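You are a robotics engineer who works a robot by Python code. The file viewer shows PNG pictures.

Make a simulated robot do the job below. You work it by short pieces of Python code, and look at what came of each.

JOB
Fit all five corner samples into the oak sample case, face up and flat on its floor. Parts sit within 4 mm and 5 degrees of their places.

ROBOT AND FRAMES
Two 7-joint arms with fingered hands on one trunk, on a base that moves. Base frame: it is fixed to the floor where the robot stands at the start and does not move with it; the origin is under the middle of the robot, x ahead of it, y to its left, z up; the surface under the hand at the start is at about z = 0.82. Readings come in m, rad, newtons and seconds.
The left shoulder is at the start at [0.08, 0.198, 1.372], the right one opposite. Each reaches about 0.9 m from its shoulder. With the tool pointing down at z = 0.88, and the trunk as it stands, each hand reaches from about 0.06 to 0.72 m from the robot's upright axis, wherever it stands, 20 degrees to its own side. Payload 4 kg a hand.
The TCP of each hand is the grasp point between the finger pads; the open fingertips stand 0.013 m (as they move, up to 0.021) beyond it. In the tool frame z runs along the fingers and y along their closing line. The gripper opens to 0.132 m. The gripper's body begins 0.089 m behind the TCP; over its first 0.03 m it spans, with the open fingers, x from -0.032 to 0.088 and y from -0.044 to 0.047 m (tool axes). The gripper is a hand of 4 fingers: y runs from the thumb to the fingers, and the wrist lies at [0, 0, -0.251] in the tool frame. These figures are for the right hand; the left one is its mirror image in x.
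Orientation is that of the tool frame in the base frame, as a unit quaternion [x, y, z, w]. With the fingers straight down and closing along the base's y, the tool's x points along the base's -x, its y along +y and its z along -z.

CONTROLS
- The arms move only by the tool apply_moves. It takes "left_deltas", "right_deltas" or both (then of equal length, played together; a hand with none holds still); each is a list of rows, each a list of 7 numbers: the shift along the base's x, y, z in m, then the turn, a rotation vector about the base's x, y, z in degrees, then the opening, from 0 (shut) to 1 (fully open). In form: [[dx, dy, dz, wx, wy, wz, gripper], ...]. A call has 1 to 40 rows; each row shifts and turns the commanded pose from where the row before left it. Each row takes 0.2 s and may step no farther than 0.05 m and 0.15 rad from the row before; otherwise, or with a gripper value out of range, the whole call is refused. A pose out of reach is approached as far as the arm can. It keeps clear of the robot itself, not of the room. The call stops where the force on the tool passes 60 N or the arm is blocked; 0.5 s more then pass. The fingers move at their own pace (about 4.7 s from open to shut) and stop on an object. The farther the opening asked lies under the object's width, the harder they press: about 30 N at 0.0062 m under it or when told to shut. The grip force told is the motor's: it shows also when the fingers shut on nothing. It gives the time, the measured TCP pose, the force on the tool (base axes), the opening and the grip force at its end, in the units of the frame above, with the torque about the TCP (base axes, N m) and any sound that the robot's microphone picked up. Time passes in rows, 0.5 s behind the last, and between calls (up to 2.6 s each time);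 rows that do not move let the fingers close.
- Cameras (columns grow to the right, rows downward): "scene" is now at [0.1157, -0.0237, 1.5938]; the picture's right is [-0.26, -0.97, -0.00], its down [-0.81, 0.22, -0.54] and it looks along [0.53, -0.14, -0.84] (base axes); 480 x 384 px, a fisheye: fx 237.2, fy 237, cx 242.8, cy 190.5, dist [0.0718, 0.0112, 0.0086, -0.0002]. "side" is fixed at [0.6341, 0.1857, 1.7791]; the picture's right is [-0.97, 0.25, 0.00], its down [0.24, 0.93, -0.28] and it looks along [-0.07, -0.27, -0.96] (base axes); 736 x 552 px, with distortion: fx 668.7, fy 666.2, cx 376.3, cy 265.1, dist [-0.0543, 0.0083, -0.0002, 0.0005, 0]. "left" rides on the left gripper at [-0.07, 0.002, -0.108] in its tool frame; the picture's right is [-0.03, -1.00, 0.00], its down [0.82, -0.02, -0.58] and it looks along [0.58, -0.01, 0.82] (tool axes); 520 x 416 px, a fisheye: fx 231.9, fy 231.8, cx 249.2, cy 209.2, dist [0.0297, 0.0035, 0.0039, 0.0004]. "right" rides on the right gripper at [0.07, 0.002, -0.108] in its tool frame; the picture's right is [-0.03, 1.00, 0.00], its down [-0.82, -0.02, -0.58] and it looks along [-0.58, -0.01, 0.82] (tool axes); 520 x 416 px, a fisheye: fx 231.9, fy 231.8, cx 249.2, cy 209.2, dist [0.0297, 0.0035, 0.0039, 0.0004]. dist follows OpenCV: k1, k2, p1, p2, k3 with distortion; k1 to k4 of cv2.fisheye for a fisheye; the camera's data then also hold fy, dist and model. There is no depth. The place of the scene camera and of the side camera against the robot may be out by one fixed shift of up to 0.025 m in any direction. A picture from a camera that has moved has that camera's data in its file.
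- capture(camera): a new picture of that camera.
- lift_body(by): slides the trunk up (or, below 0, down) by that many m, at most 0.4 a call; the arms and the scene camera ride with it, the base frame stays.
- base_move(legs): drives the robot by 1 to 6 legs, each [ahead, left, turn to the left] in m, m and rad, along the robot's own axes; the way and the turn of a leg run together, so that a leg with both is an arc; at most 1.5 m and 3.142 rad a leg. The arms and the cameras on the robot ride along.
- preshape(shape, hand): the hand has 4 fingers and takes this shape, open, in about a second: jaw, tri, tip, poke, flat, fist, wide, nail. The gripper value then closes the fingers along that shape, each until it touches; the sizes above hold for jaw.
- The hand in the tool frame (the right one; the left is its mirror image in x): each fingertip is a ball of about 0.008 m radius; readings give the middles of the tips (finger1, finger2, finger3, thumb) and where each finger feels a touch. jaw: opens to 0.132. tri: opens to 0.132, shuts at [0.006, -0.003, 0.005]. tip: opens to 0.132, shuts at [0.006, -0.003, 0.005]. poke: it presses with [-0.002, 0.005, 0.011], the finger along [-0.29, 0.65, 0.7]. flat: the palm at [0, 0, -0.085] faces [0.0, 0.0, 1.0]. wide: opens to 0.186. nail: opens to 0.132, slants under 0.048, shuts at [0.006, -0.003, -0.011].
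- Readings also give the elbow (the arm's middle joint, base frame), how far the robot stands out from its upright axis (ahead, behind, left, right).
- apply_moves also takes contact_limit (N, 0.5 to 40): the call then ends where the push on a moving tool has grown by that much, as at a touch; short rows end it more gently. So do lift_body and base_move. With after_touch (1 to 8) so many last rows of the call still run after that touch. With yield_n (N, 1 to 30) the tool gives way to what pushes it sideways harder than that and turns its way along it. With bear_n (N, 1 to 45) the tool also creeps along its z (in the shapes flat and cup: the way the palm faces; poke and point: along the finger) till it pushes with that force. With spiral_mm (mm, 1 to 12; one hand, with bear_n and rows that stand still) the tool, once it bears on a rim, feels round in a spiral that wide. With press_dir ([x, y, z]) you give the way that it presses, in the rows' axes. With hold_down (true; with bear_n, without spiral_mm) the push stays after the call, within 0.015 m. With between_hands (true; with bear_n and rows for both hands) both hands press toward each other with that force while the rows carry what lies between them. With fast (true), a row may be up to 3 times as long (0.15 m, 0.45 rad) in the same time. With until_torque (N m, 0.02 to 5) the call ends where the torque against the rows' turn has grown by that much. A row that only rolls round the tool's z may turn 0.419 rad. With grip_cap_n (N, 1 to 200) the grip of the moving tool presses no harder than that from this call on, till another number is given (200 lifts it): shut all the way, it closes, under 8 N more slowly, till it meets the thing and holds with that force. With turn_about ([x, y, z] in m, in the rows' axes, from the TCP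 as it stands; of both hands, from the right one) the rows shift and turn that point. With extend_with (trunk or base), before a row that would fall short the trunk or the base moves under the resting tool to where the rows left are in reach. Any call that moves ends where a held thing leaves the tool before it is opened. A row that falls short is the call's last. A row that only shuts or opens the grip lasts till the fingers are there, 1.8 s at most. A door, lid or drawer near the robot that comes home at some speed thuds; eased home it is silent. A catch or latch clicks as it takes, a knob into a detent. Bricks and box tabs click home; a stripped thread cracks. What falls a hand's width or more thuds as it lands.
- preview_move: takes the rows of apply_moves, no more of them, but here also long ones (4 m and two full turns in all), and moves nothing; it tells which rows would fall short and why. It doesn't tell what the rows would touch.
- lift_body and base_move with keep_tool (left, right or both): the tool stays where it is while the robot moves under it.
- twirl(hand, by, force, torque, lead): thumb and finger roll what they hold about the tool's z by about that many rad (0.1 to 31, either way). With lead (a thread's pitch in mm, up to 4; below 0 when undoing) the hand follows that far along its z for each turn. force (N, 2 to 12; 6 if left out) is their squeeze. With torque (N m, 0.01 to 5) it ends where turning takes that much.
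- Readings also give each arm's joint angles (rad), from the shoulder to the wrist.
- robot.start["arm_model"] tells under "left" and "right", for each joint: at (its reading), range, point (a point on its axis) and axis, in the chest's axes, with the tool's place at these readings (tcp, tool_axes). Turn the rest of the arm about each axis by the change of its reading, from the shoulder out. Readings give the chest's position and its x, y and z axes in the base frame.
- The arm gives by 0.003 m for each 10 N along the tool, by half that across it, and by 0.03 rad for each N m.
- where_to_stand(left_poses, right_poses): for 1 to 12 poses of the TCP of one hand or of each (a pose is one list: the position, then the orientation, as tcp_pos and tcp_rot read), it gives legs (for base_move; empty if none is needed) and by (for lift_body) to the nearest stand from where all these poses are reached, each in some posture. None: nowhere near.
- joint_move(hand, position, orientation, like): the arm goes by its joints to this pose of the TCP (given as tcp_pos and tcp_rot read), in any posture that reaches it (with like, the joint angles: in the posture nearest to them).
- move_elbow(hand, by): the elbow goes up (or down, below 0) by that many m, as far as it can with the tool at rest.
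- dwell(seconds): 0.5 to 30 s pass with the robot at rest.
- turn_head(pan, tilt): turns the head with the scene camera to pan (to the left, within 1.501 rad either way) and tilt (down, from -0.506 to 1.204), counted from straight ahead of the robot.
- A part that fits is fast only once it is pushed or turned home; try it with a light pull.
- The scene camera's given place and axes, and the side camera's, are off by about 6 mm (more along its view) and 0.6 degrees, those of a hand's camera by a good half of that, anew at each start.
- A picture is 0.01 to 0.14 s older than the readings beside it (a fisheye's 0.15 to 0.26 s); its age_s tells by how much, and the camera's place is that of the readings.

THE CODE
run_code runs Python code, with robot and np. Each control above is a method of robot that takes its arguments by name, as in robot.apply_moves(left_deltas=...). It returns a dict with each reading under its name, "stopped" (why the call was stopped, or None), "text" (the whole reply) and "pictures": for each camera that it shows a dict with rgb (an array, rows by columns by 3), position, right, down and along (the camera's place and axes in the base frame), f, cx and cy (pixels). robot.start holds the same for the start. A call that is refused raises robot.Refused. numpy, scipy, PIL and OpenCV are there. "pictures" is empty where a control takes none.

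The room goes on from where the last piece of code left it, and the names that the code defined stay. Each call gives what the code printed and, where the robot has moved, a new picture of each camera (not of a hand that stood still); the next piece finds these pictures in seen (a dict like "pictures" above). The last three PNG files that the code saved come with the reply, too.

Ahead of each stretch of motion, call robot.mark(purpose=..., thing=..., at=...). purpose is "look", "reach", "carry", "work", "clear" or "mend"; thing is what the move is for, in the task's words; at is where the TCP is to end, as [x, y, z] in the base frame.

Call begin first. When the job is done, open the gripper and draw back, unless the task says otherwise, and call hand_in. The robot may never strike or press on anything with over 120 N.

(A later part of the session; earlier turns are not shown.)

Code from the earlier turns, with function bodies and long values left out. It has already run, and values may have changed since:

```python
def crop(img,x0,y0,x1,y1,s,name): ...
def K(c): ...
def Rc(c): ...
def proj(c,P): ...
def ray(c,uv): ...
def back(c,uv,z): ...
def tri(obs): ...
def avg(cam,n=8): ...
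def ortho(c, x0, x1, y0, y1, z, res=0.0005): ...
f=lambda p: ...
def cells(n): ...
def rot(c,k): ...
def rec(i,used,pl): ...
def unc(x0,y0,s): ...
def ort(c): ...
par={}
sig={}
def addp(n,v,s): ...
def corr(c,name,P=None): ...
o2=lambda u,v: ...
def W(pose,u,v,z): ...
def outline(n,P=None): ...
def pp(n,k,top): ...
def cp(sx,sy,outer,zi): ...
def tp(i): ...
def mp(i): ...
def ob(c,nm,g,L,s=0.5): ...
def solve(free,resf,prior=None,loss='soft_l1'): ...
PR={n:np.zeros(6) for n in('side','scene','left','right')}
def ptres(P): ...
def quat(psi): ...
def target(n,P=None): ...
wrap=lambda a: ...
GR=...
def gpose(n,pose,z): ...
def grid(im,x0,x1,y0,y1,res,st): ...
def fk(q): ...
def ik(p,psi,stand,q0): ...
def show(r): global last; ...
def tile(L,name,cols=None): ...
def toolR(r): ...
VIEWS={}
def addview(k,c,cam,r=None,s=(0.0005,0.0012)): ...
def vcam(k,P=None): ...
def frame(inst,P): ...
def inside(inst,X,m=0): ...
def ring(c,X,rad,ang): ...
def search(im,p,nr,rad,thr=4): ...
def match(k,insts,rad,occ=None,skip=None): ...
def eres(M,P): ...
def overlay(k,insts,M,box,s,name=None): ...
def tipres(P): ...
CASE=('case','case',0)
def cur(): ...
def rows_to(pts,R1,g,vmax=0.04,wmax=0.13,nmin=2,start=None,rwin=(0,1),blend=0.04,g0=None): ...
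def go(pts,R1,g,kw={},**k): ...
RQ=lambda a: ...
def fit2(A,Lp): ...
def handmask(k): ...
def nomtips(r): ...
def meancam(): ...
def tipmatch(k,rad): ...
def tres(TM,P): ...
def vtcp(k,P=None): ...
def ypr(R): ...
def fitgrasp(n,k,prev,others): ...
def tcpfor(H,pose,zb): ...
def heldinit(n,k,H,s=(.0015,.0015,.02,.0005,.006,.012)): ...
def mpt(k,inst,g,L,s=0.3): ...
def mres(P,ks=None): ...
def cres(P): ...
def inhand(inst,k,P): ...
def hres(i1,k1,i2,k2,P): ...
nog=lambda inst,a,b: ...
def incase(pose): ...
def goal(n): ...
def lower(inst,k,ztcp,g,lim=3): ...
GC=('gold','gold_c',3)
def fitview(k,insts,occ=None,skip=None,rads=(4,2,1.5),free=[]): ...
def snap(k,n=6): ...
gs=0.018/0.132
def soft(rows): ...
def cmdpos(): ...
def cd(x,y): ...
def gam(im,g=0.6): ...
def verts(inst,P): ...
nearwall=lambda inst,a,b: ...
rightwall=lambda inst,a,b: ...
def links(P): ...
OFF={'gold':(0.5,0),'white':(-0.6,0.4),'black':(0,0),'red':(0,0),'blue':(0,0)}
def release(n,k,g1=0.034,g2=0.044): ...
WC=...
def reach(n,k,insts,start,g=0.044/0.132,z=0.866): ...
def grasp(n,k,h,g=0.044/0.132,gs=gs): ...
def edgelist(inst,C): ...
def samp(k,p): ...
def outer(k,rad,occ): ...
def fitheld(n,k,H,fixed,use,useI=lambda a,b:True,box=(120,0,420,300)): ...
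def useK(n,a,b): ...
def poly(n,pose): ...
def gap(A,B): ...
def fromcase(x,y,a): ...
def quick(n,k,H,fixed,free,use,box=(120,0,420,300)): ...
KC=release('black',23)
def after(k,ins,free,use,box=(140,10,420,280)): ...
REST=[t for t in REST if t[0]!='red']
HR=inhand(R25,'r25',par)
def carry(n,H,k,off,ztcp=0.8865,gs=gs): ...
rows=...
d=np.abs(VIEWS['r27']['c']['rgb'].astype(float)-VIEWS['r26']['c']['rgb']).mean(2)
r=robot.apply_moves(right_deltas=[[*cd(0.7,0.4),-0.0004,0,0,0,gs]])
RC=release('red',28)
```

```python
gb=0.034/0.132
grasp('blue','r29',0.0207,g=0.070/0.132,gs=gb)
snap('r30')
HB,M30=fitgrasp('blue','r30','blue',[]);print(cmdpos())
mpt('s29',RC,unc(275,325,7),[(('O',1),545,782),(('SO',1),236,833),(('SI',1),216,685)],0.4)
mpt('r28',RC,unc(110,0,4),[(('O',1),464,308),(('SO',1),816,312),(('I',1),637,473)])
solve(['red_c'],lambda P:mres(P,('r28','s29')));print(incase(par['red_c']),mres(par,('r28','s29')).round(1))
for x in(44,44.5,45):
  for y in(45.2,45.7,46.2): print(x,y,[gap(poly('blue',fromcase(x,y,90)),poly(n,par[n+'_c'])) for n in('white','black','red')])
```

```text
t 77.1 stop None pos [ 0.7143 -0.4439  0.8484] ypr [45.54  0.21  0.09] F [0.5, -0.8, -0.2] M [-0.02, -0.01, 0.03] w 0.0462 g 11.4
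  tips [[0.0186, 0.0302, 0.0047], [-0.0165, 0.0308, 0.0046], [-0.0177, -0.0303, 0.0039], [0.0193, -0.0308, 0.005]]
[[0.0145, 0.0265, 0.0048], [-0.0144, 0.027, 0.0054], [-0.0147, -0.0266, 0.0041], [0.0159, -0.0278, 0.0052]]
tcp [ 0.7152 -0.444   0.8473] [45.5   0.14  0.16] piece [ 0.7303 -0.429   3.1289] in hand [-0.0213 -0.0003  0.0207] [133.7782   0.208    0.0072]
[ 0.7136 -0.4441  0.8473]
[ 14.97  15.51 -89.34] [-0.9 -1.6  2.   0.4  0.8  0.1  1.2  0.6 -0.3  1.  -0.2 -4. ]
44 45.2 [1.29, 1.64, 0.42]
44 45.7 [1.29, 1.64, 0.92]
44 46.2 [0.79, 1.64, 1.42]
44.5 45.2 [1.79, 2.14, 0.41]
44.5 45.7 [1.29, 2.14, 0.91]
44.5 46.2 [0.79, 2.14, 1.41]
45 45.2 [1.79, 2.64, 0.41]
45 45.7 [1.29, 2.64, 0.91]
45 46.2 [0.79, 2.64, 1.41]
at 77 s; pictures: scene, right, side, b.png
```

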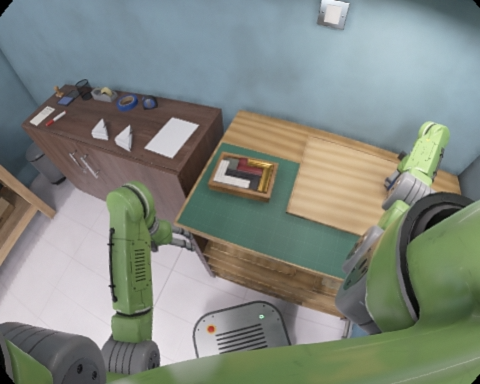

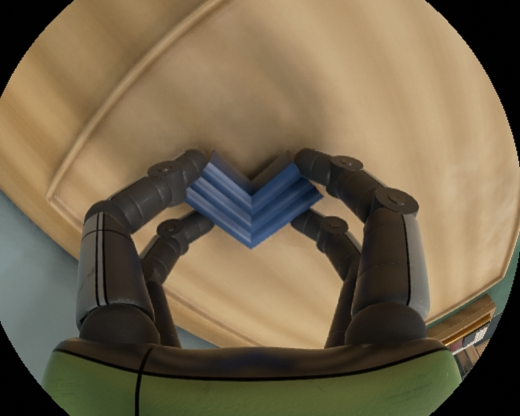

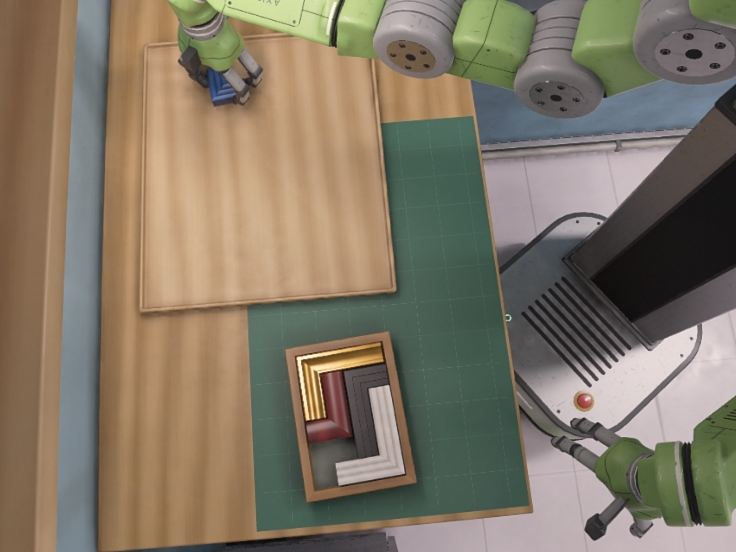

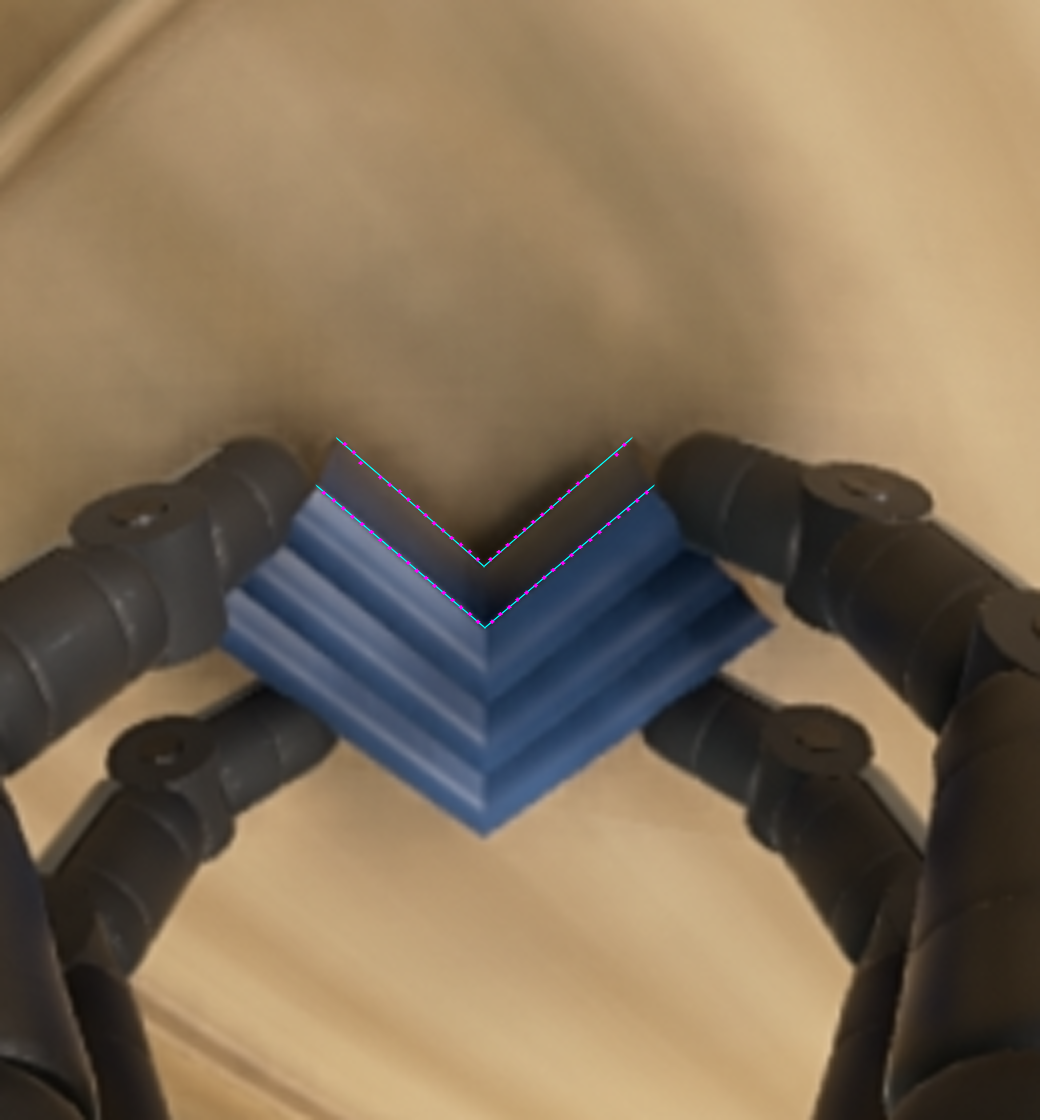

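```python
B30=('blue','blue_g',1)
mpt('r30',B30,unc(130,40,4),[(('O',1),486,837),(('LO',1),778,624),(('I',1),485,627)])
solve(['blue_g','v_r30'],lambda P:np.r_[eres(M30,P),mres(P,('r30',))],PR)
HB=inhand(B30,'r30',par);print(HB[0],(RQ(0)*HB[1]).as_euler('ZYX',degrees=True),mres(par,('r30',)).round(1))
OFF['blue']=(-0.5,0.35)
carry('blue',HB,'r30',(0,0),ztcp=0.889,gs=gb)
snap('r31');addview('s31',avg('side'),'side',s=(1e-5,1e-5))
useB=lambda n,a,b: n=='white' and a[1]==b[1]==1 and a[0] in('SO','O')
B31,M31=fitheld('blue','r31',HB,[GC,WC,KC,RC],useB,box=(40,0,380,300));print(cmdpos())
overlay('s31',[CASE,B31],[],(275,335,435,520),6,'c.png');
```

```text
[-0.0218 -0.0002  0.0216] [133.8845   0.1091   0.0586] [-1.4  0.4  0.5 -1.5 -0.2  0.2]
[0.6806 0.169  0.8882] [-48.21   0.     0.  ]
every row is in reach
right fingertips at the last pose, as now bent (base frame): [[0.691, 0.202, 0.883], [0.716, 0.176, 0.883], [0.671, 0.135, 0.884], [0.646, 0.162, 0.884]]
t 83.3 stop None pos [0.6816 0.1669 0.8878] ypr [-47.8   -0.05  -0.1 ] F [-0.4, -0.4, -1.2] M [0.03, 0.0, 0.03] w 0.0468 g 11.7
  tips [[0.0186, 0.0302, 0.0047], [-0.0176, 0.0297, 0.0044], [-0.0177, -0.0303, 0.0039], [0.0193, -0.0308, 0.005]]
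[[0.0143, 0.0256, 0.005], [-0.0144, 0.0261, 0.0053], [-0.0147, -0.0259, 0.0038], [0.0148, -0.0272, 0.005]]
outer only [0.6806 0.1686 0.889 ] [-47.79  -0.01   0.11] [44.97 43.47 90.42]
tcp [0.6808 0.1686 0.889 ] [-47.8    0.02   0.08] piece [44.7  43.24 89.97] [0.0002 0.0002 0.0046] z,tilt [ 0.8674 -0.0024  0.0032] goal [44.85 45.7  90.  ]
[0.6814 0.1682 0.888 ]
at 83 s; pictures: scene, right, side, a.png, c.png
```

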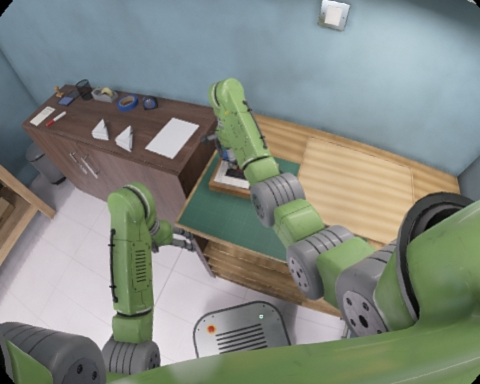

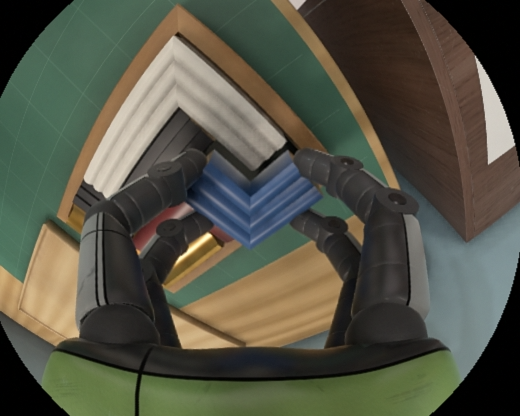

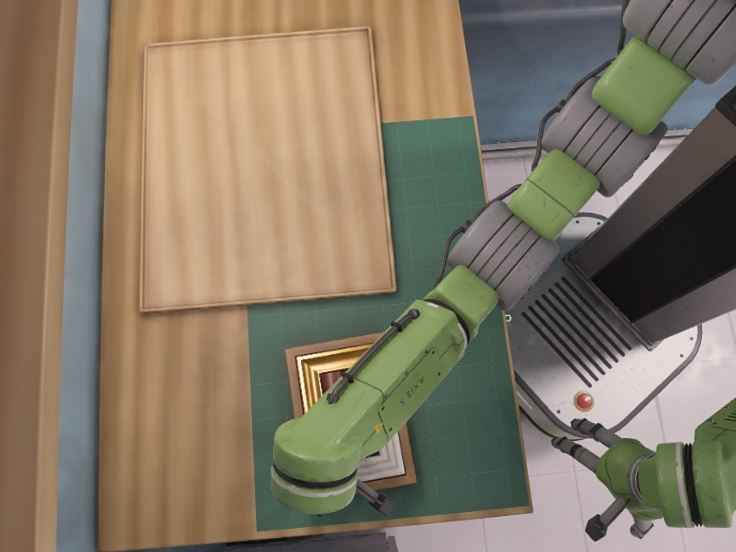

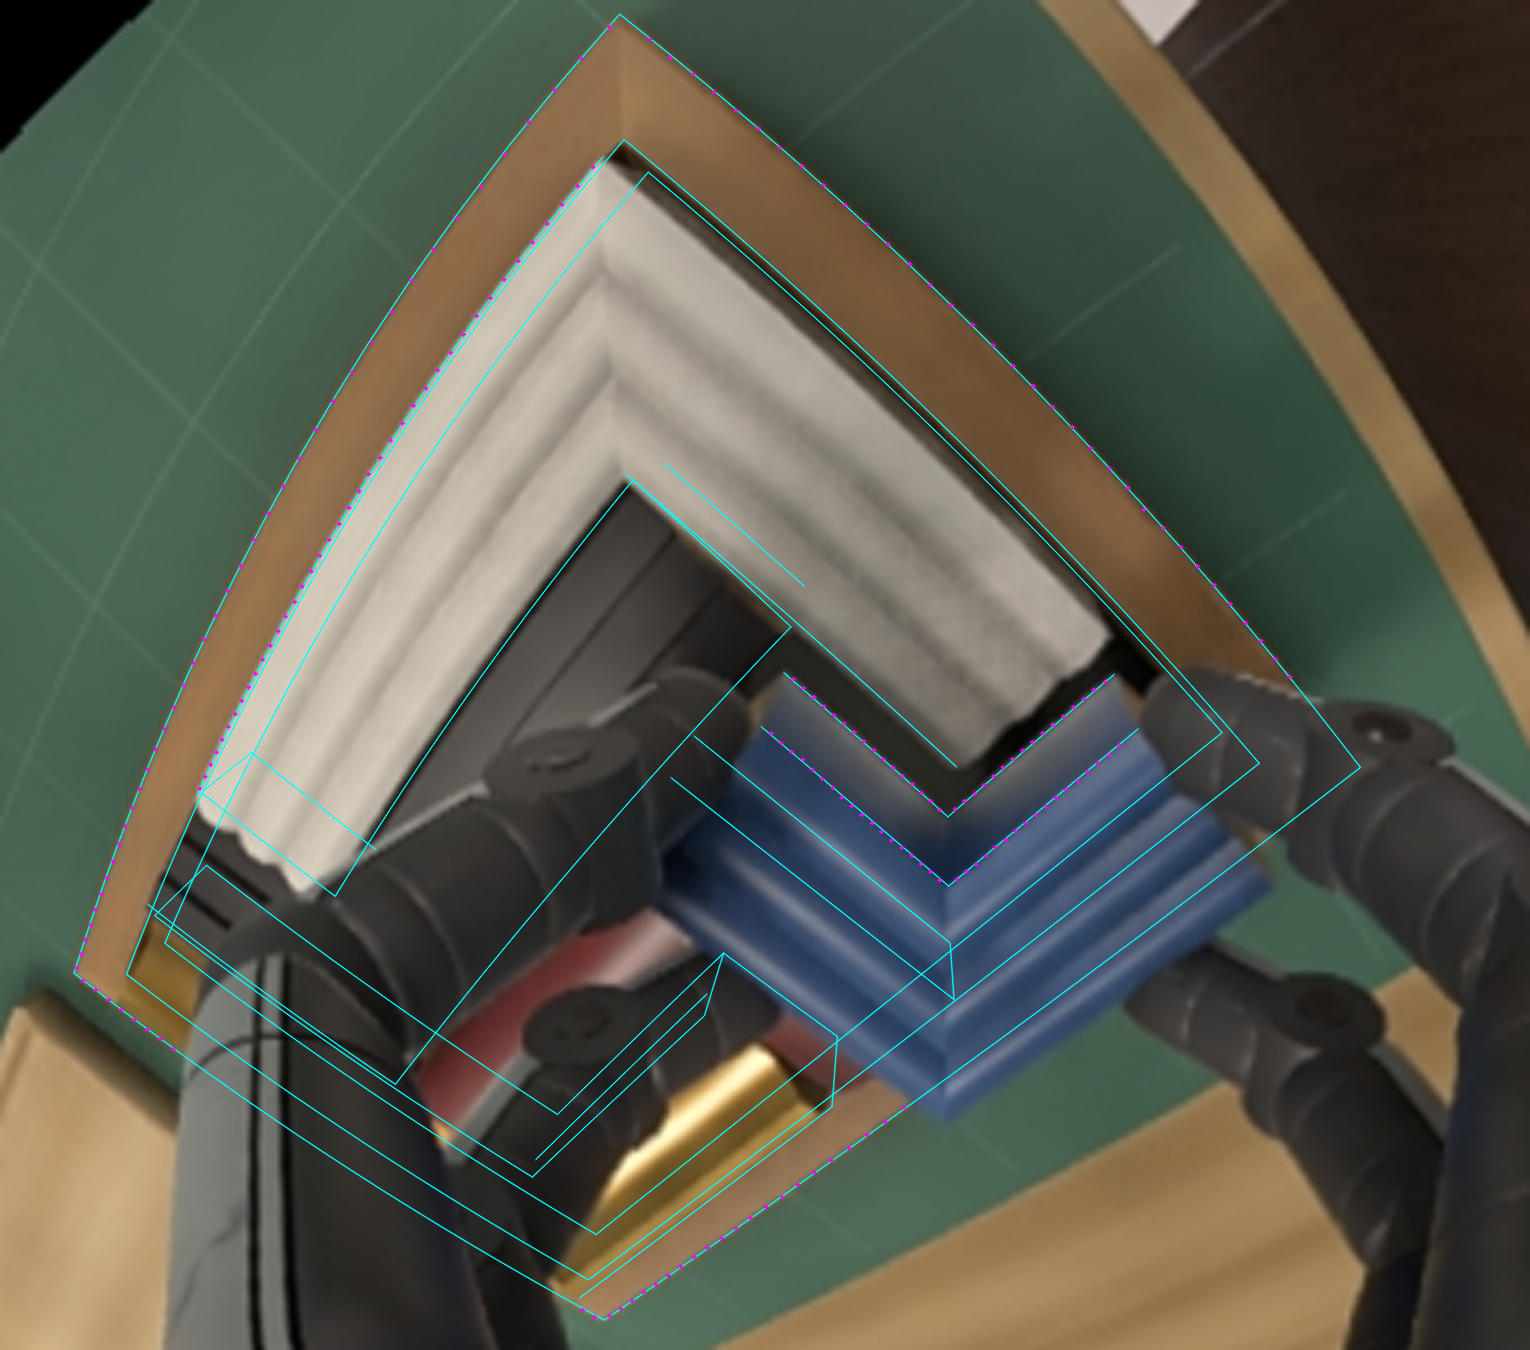

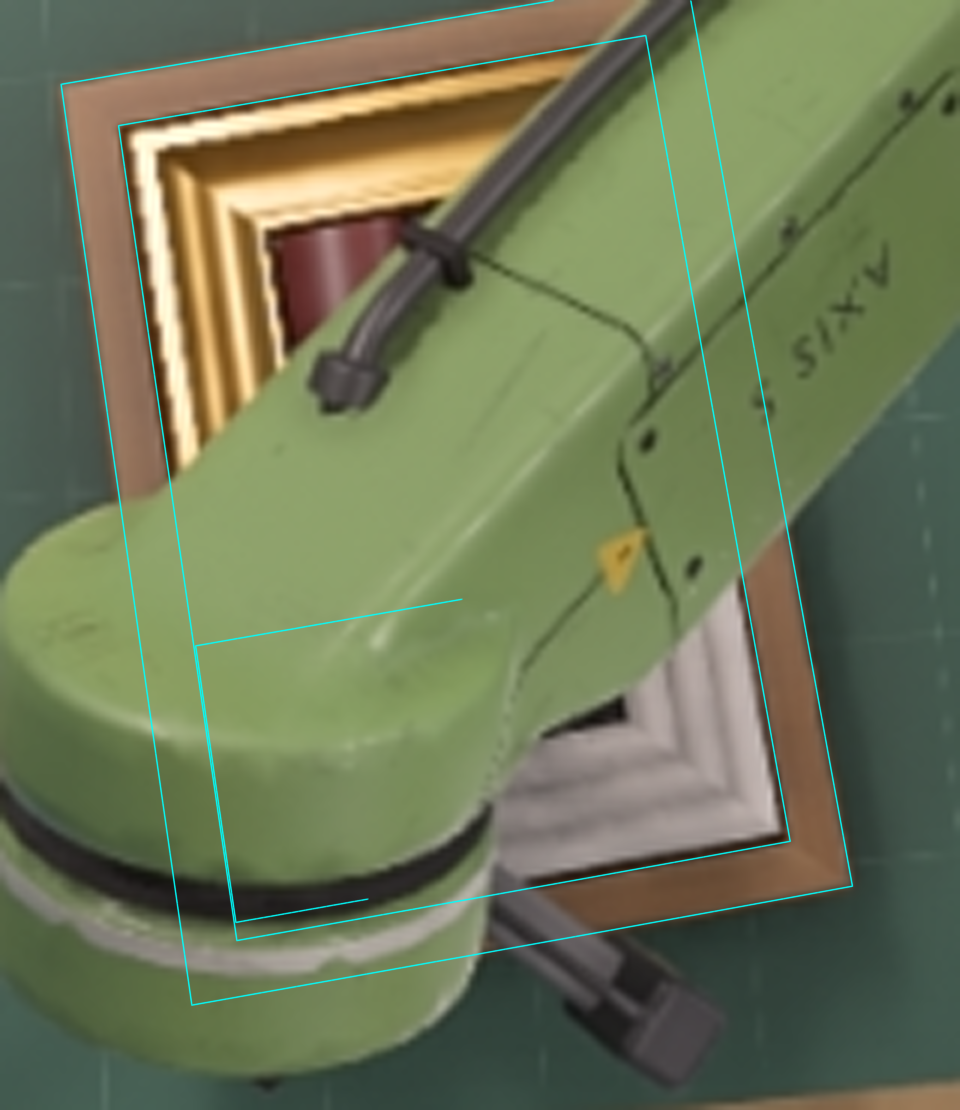

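```python
r=robot.apply_moves(right_deltas=[[*cd(0,1.4),-0.0003,0,0,0.05,gb],[*cd(0,0.6),-0.0003,0,0,0,gb]]);show(r)
HB=inhand(B31,'r31',par)
snap('r32');B32,M32=fitheld('blue','r32',HB,[GC,WC,KC,RC],useB,box=(40,0,380,300));print(cmdpos())
print([gap(poly('blue',par[B32[1]]),poly(n,par[n+'_c'])) for n in('white','black','red')])
```

```text
t 84.2 stop None pos [0.6803 0.1705 0.8875] ypr [-48.01   0.1   -0.05] F [0.4, -0.4, 1.7] M [-0.03, 0.0, 0.02] w 0.0469 g 12.1
  tips [[0.0186, 0.0302, 0.0047], [-0.0179, 0.0294, 0.0039], [-0.0177, -0.0303, 0.0039], [0.0193, -0.0308, 0.005]]
outer only [0.6804 0.1711 0.8876] [-47.84   0.2    0.11] [44.03 45.74 89.93]
tcp [0.6804 0.1711 0.8875] [-47.86   0.21   0.08] piece [43.71 45.53 89.43] [0.0002 0.0002 0.0038] z,tilt [ 0.8662 -0.0039  0.0081] goal [44.85 45.7  90.  ]
[0.6814 0.1703 0.8879]
[1.04, 1.21, 0.61]
at 84 s; pictures: scene, right, side, a.png
```

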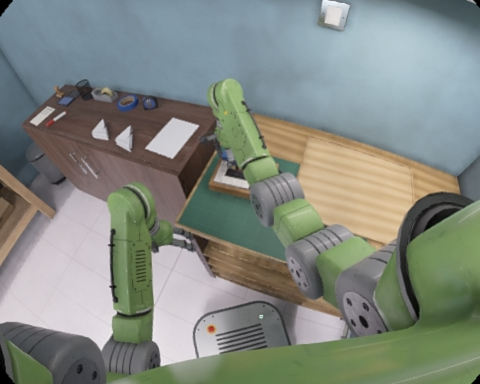

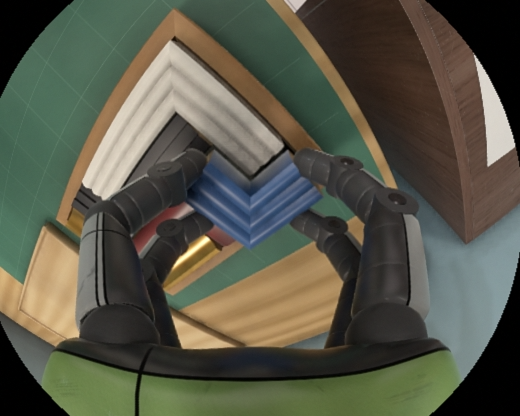

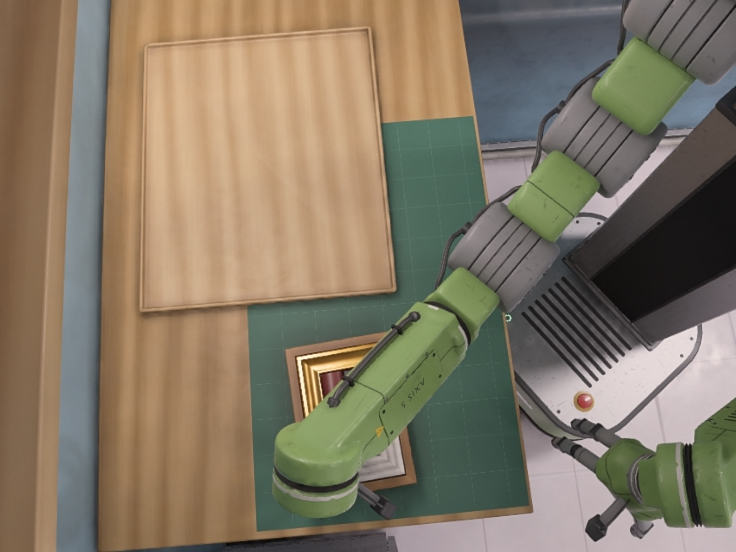

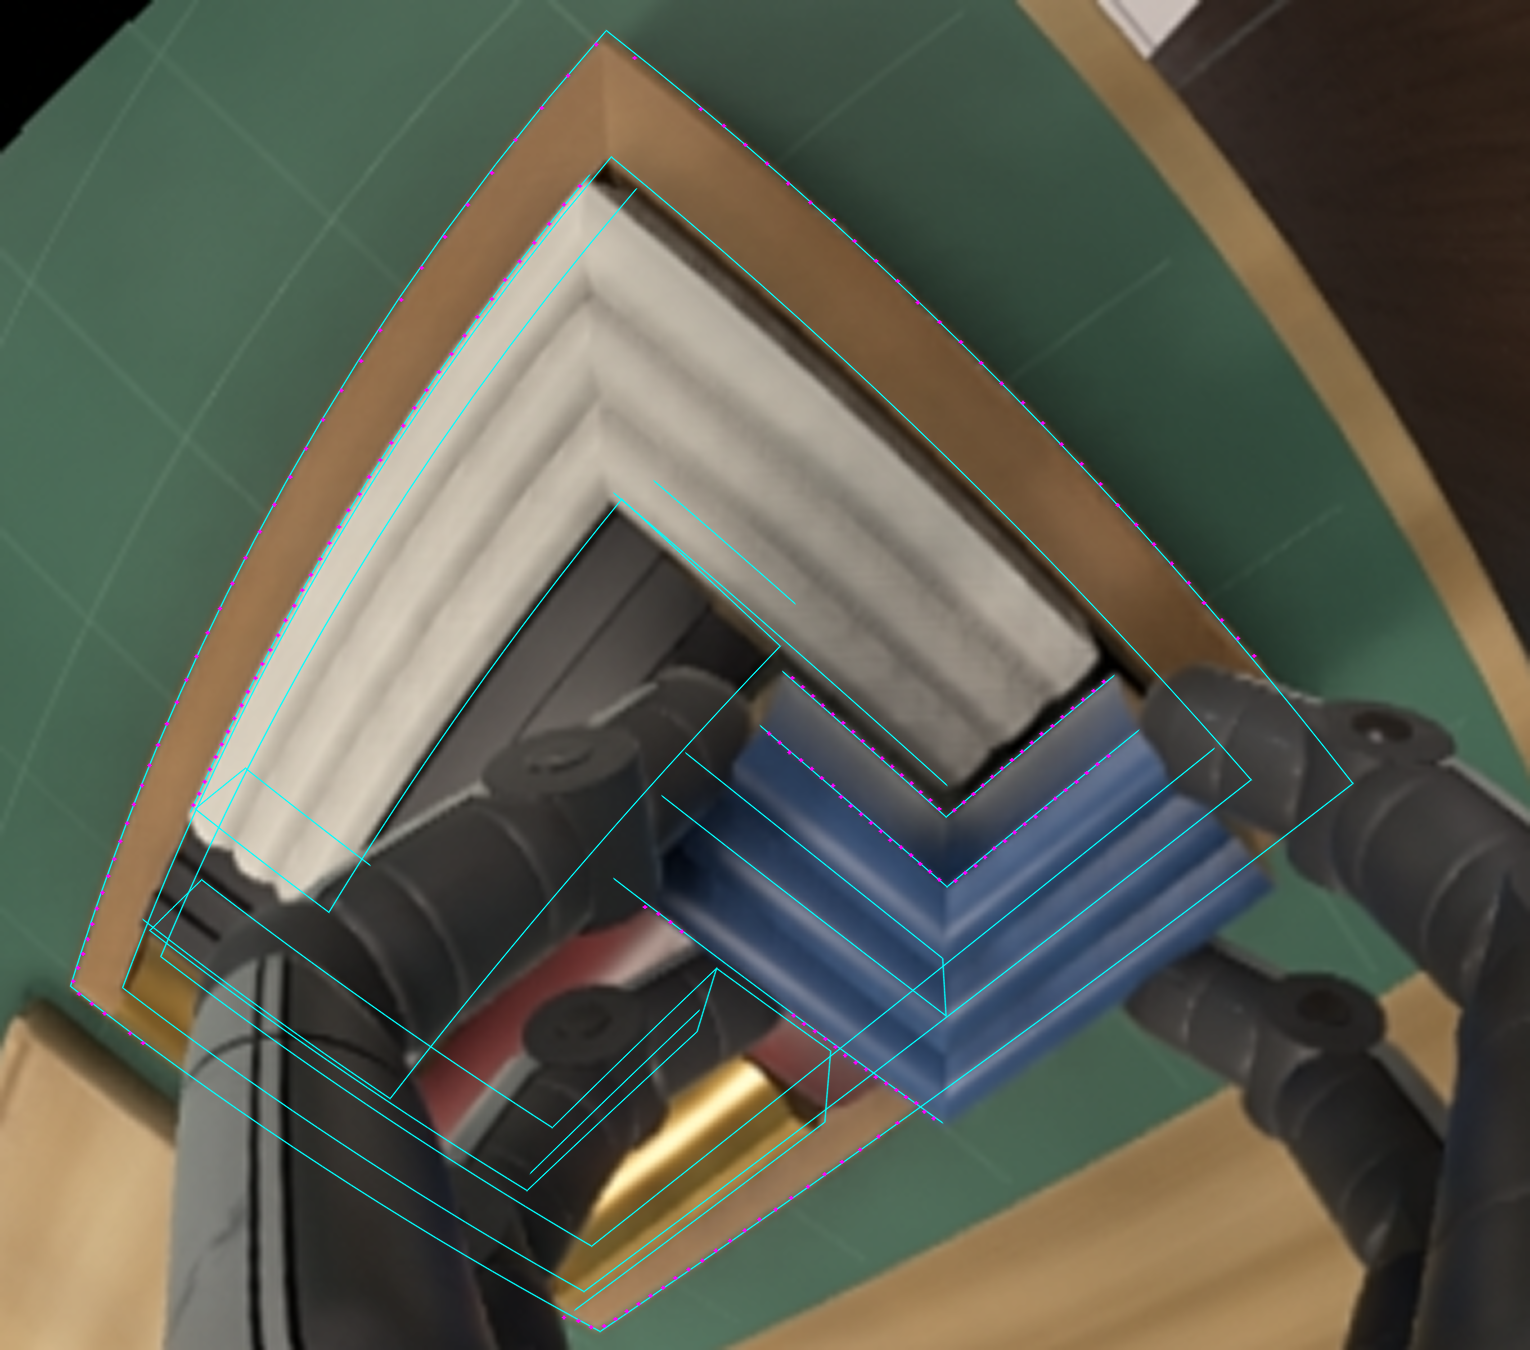

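```python
rows=[[*cd(x,y),-z/1e3,0,0,w,gb] for x,y,z,w in((0.6,0,0.9,0.4),(0,0,2.0,0),(0,0,2.2,0),(0,0,2.0,0),(0,0,1.5,0),(0,0,0.9,0))]
r=robot.apply_moves(right_deltas=rows,contact_limit=2.5);show(r)
snap('r33');B33,M33=fitheld('blue','r33',HB,[GC,WC,KC,RC],useB,box=(40,0,380,300));print(cmdpos())
print([gap(poly('blue',par[B33[1]]),poly(n,par[n+'_c'])) for n in('white','black','red')])
d=np.abs(VIEWS['r33']['c']['rgb'].astype(float)-VIEWS['r32']['c']['rgb']).mean(2);crop(np.clip(d*8,0,255).astype(np.uint8),150,100,370,280,3,'b.png')
```

```text
t 85.9 stop None pos [0.683  0.1695 0.8785] ypr [-47.29   0.21  -0.09] F [-0.4, -0.2, 0.0] M [0.02, 0.0, 0.0] w 0.0469 g 12.2
  tips [[0.0186, 0.0302, 0.0047], [-0.0181, 0.0305, 0.0052], [-0.0177, -0.0303, 0.0039], [0.0193, -0.0308, 0.005]]
outer only [0.6814 0.171  0.8801] [-47.37   0.05   0.09] [45.22 45.79 90.4 ]
tcp [0.6814 0.171  0.88  ] [-47.37   0.08   0.08] piece [44.65 45.26 89.89] [0.0002 0.0002 0.005 ] z,tilt [0.8584 0.0111 0.022 ] goal [44.85 45.7  90.  ]
[0.6819 0.1702 0.8779]
[1.66, 2.25, 0.45]
at 86 s; pictures: scene, right, side, a.png, b.png
```

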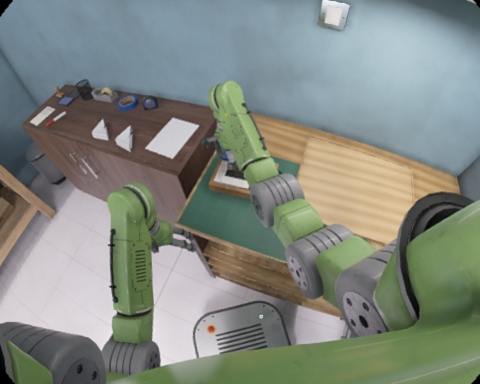

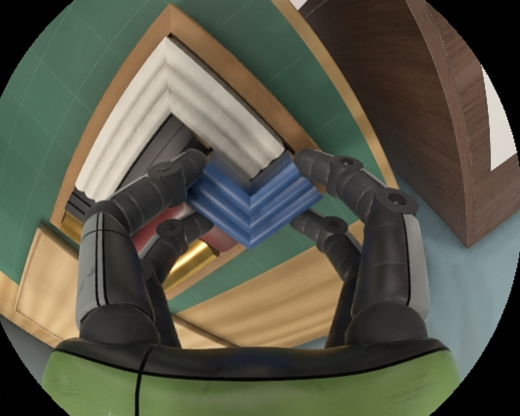

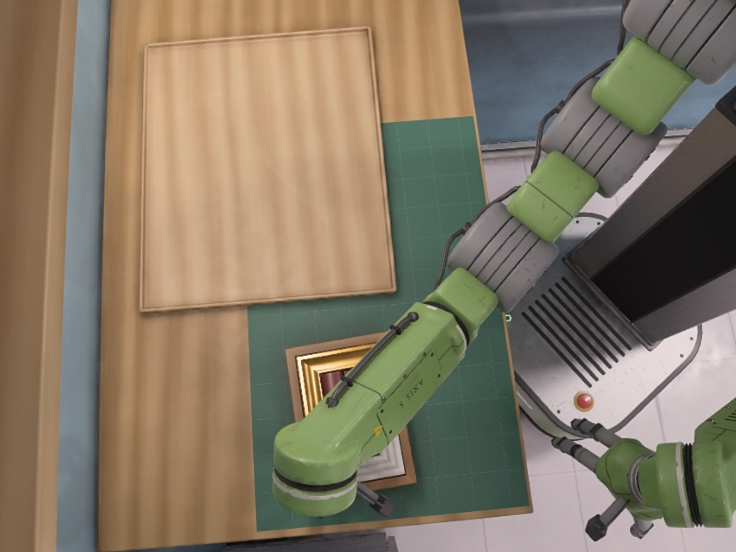

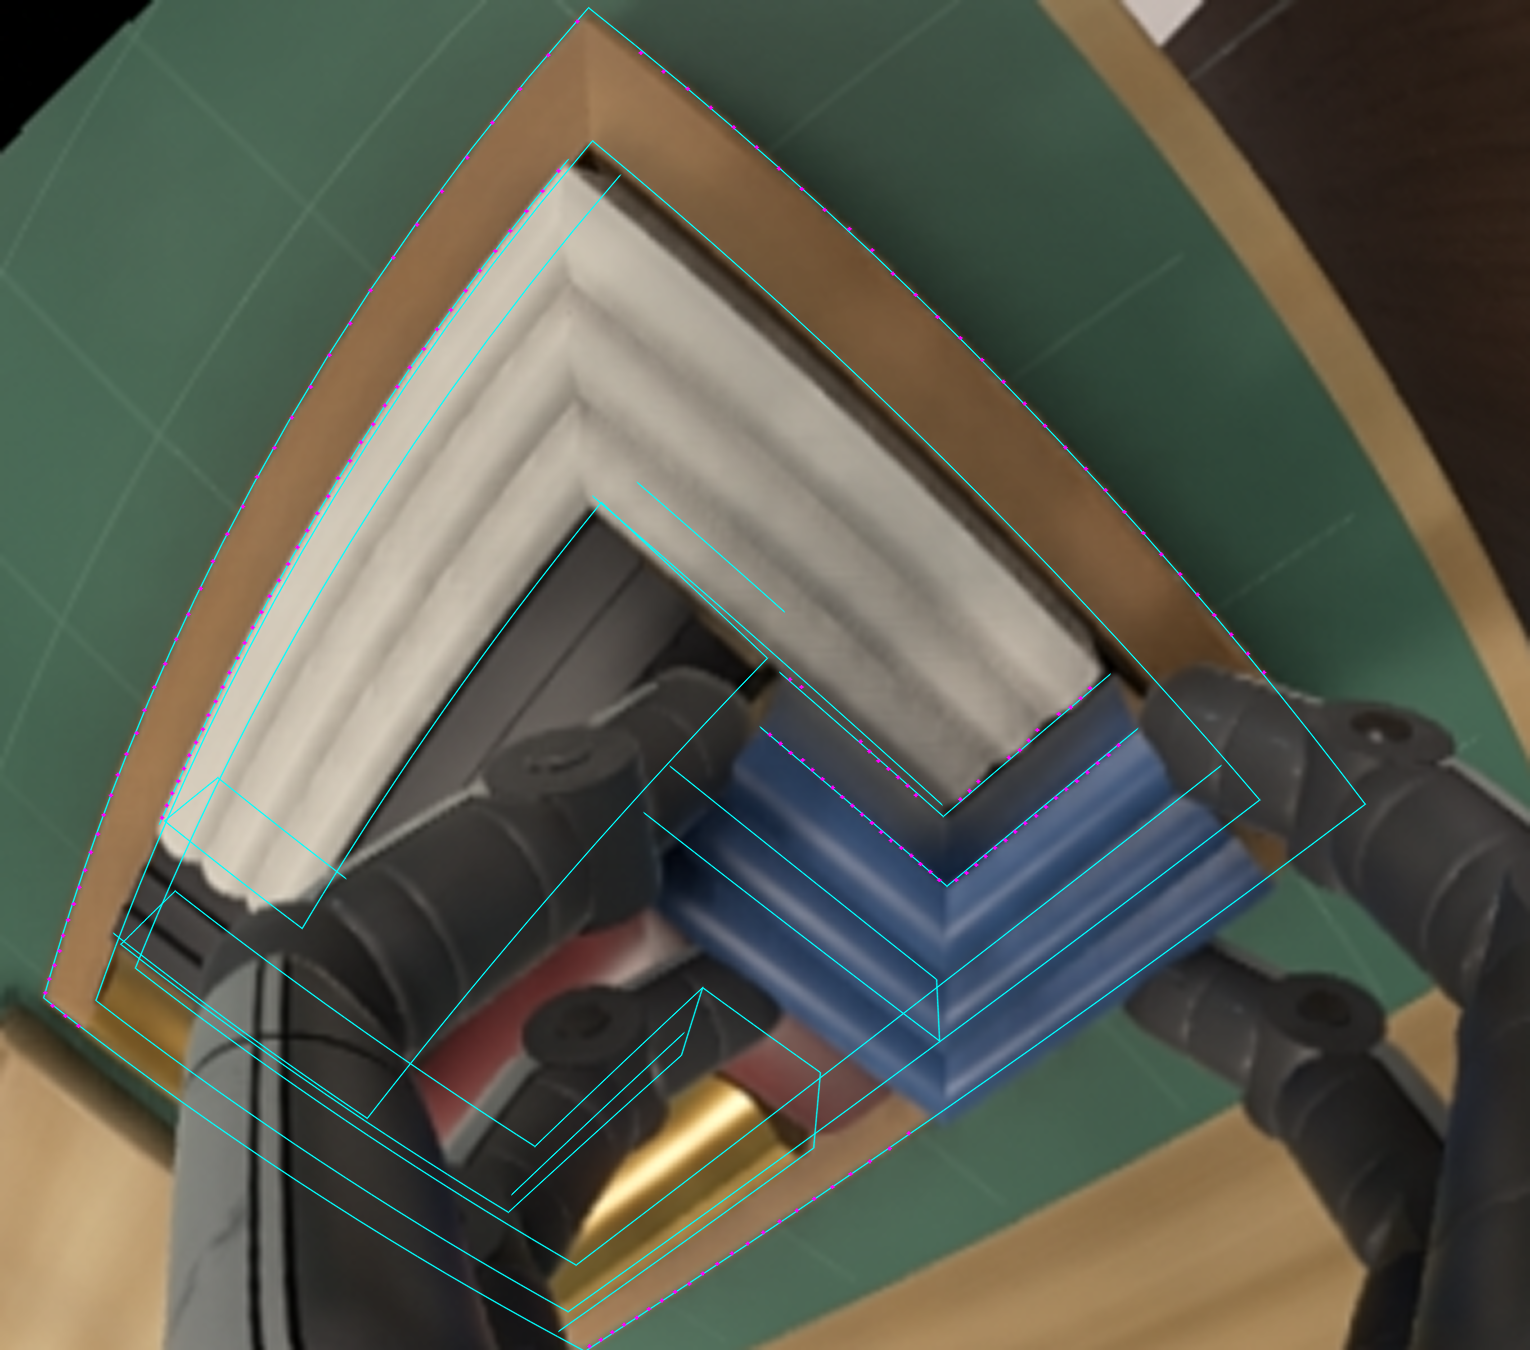

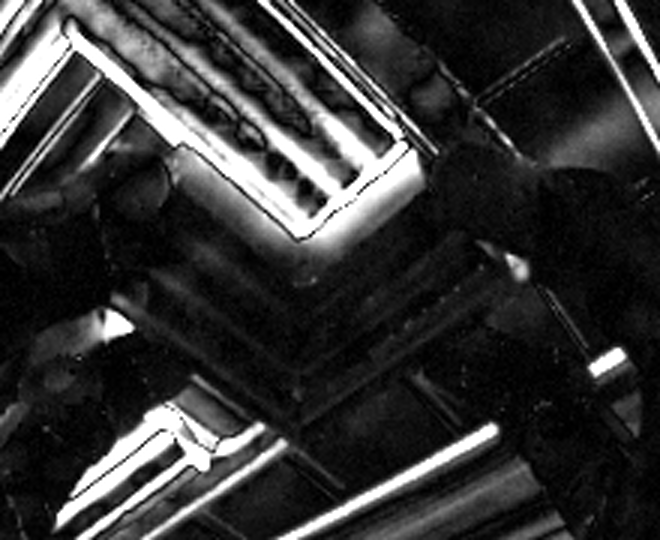

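```python
BC=release('blue',34,g1=0.058,g2=0.09)
after('r34',[GC,WC,KC,RC,BC],['blue_c'],lambda n,a,b:n=='blue' and a[1]==b[1]==1,box=(70,20,350,270))
```

```text
t 88.1 stop None pos [0.681  0.1714 0.9188] ypr [-47.29   0.     0.  ] F [-0.4, -0.2, -0.7] M [-0.01, 0.01, -0.02] w 0.0866 g 0.1
  tips [[0.018, 0.0534, 0.0047], [-0.0178, 0.0527, 0.0048], [-0.0178, -0.0537, 0.0048], [0.0187, -0.0528, 0.0046]]
[]
tcp [0.6811 0.1707 0.9149] [-47.3    0.31   0.09] [('blue_c', array([43.56, 44.79, 88.12]))]
at 88 s; pictures: scene, right, side, a.png, b.png
```

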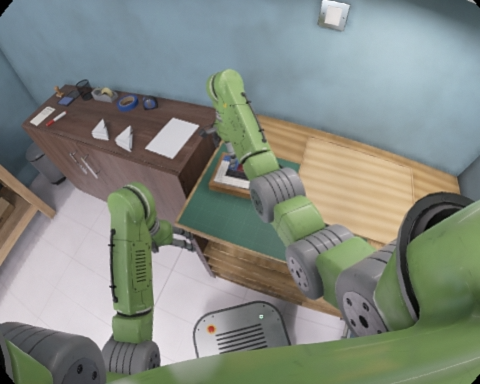

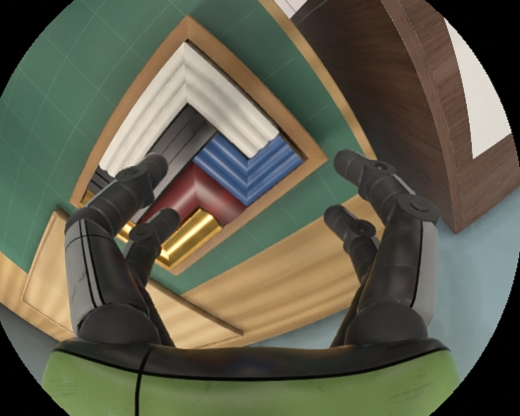

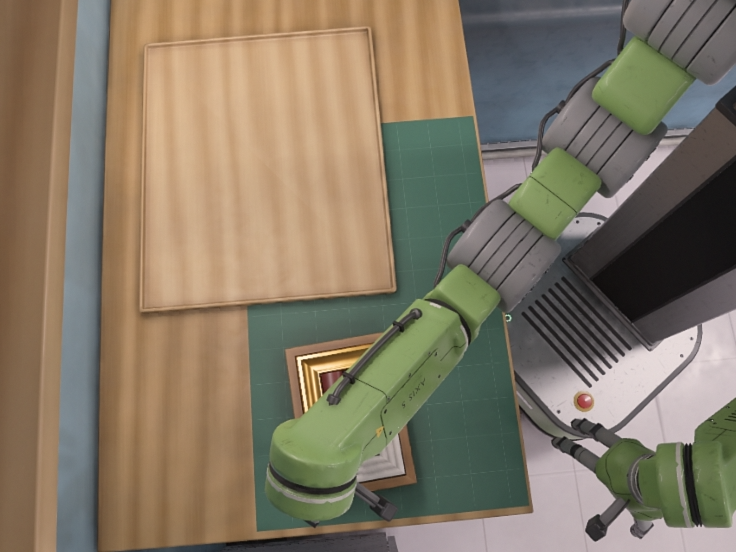

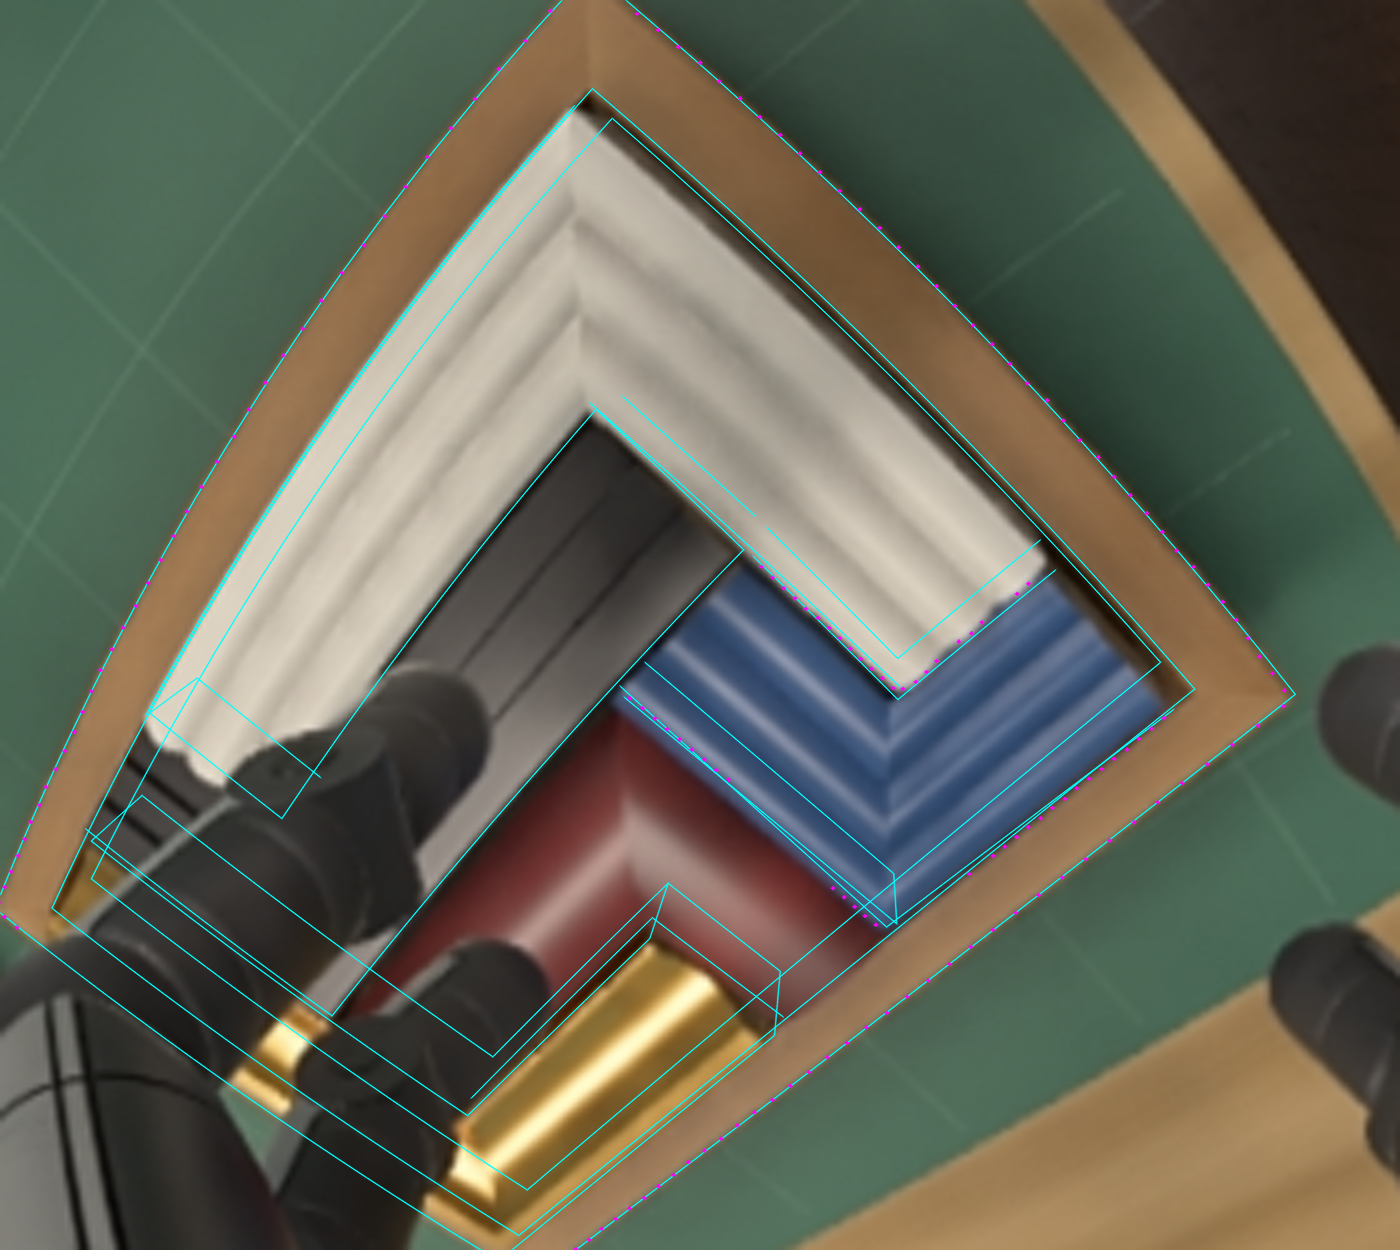

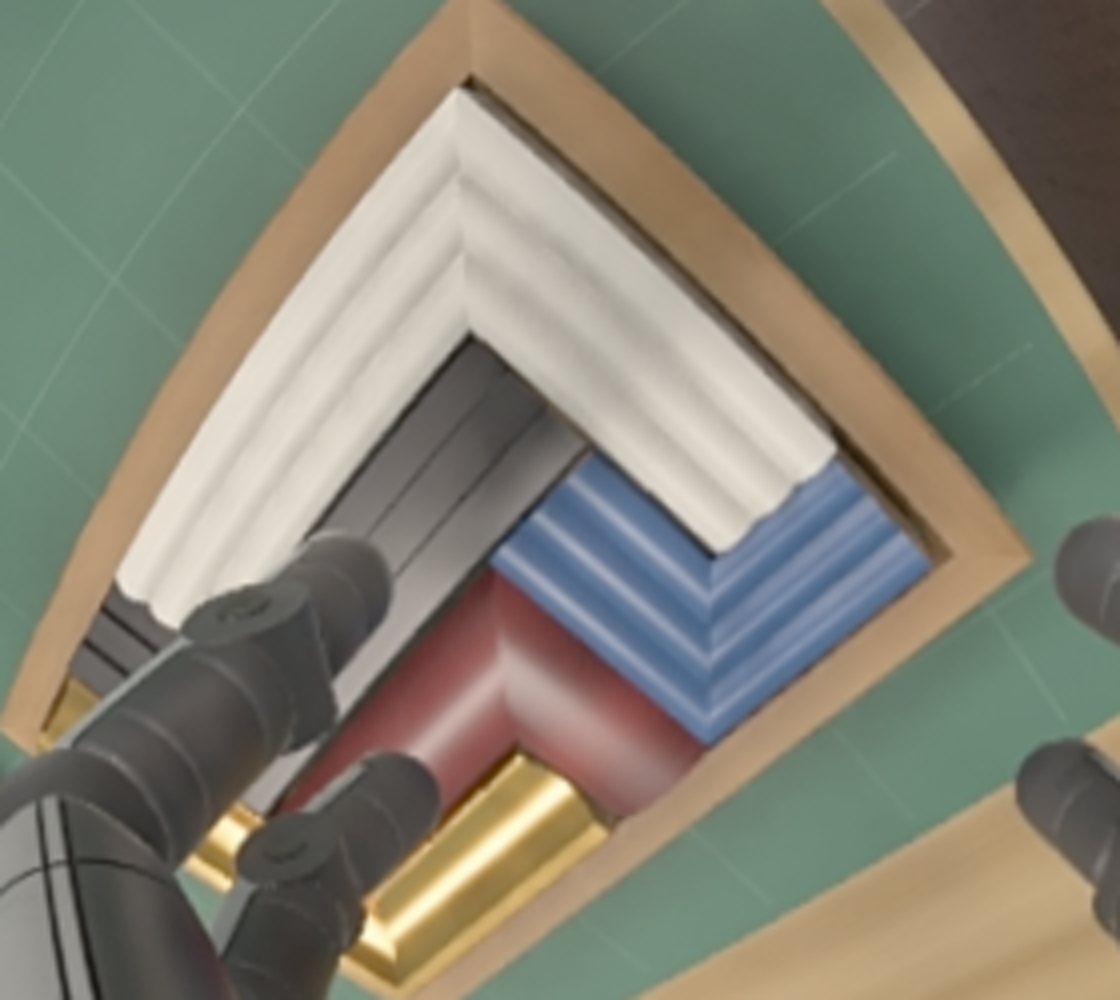

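```python
pe=np.array([0.52,-0.10,0.965]);p0=cur()[0]
rows=soft(rows_to([p0+[-0.03,-0.05,0.03],pe],RQ(np.radians(45)),1.0,rwin=(0.05,1)))
t=robot.preview_move(right_deltas=rows)['text'];print(t)
if t.startswith('every row'):
    robot.mark(purpose='clear',thing='oak sample case',at=pe.tolist())
    show(robot.apply_moves(right_deltas=rows))
    snap('r35',10);sig['v_r35'][:]=[.003]*3+[.01]*3;addview('s35',avg('side',10),'side',s=(1e-5,1e-5))
    crop(VIEWS['s35']['c']['rgb'],275,325,435,510,7,'c.png')
    crop(gam(VIEWS['r35']['c']['rgb'],0.8),170,200,400,350,6.5,'b.png')
```

```text
right hand would fall short: row 11, 12, 13, 14, 15, 16, 17 (row 11: joint 3, 6 at its end (1 is at the shoulder); short by 0.005 m and 0.017 rad; the last pose is in reach with the trunk moved by 0.1 m; with extend_with the robot looks for a place from which the rows are in reach)
right fingertips at the last pose, as now bent (base frame): [[0.471, -0.076, 0.957], [0.496, -0.051, 0.957], [0.571, -0.126, 0.958], [0.545, -0.151, 0.958]]
at 88 s; pictures: scene, side
```

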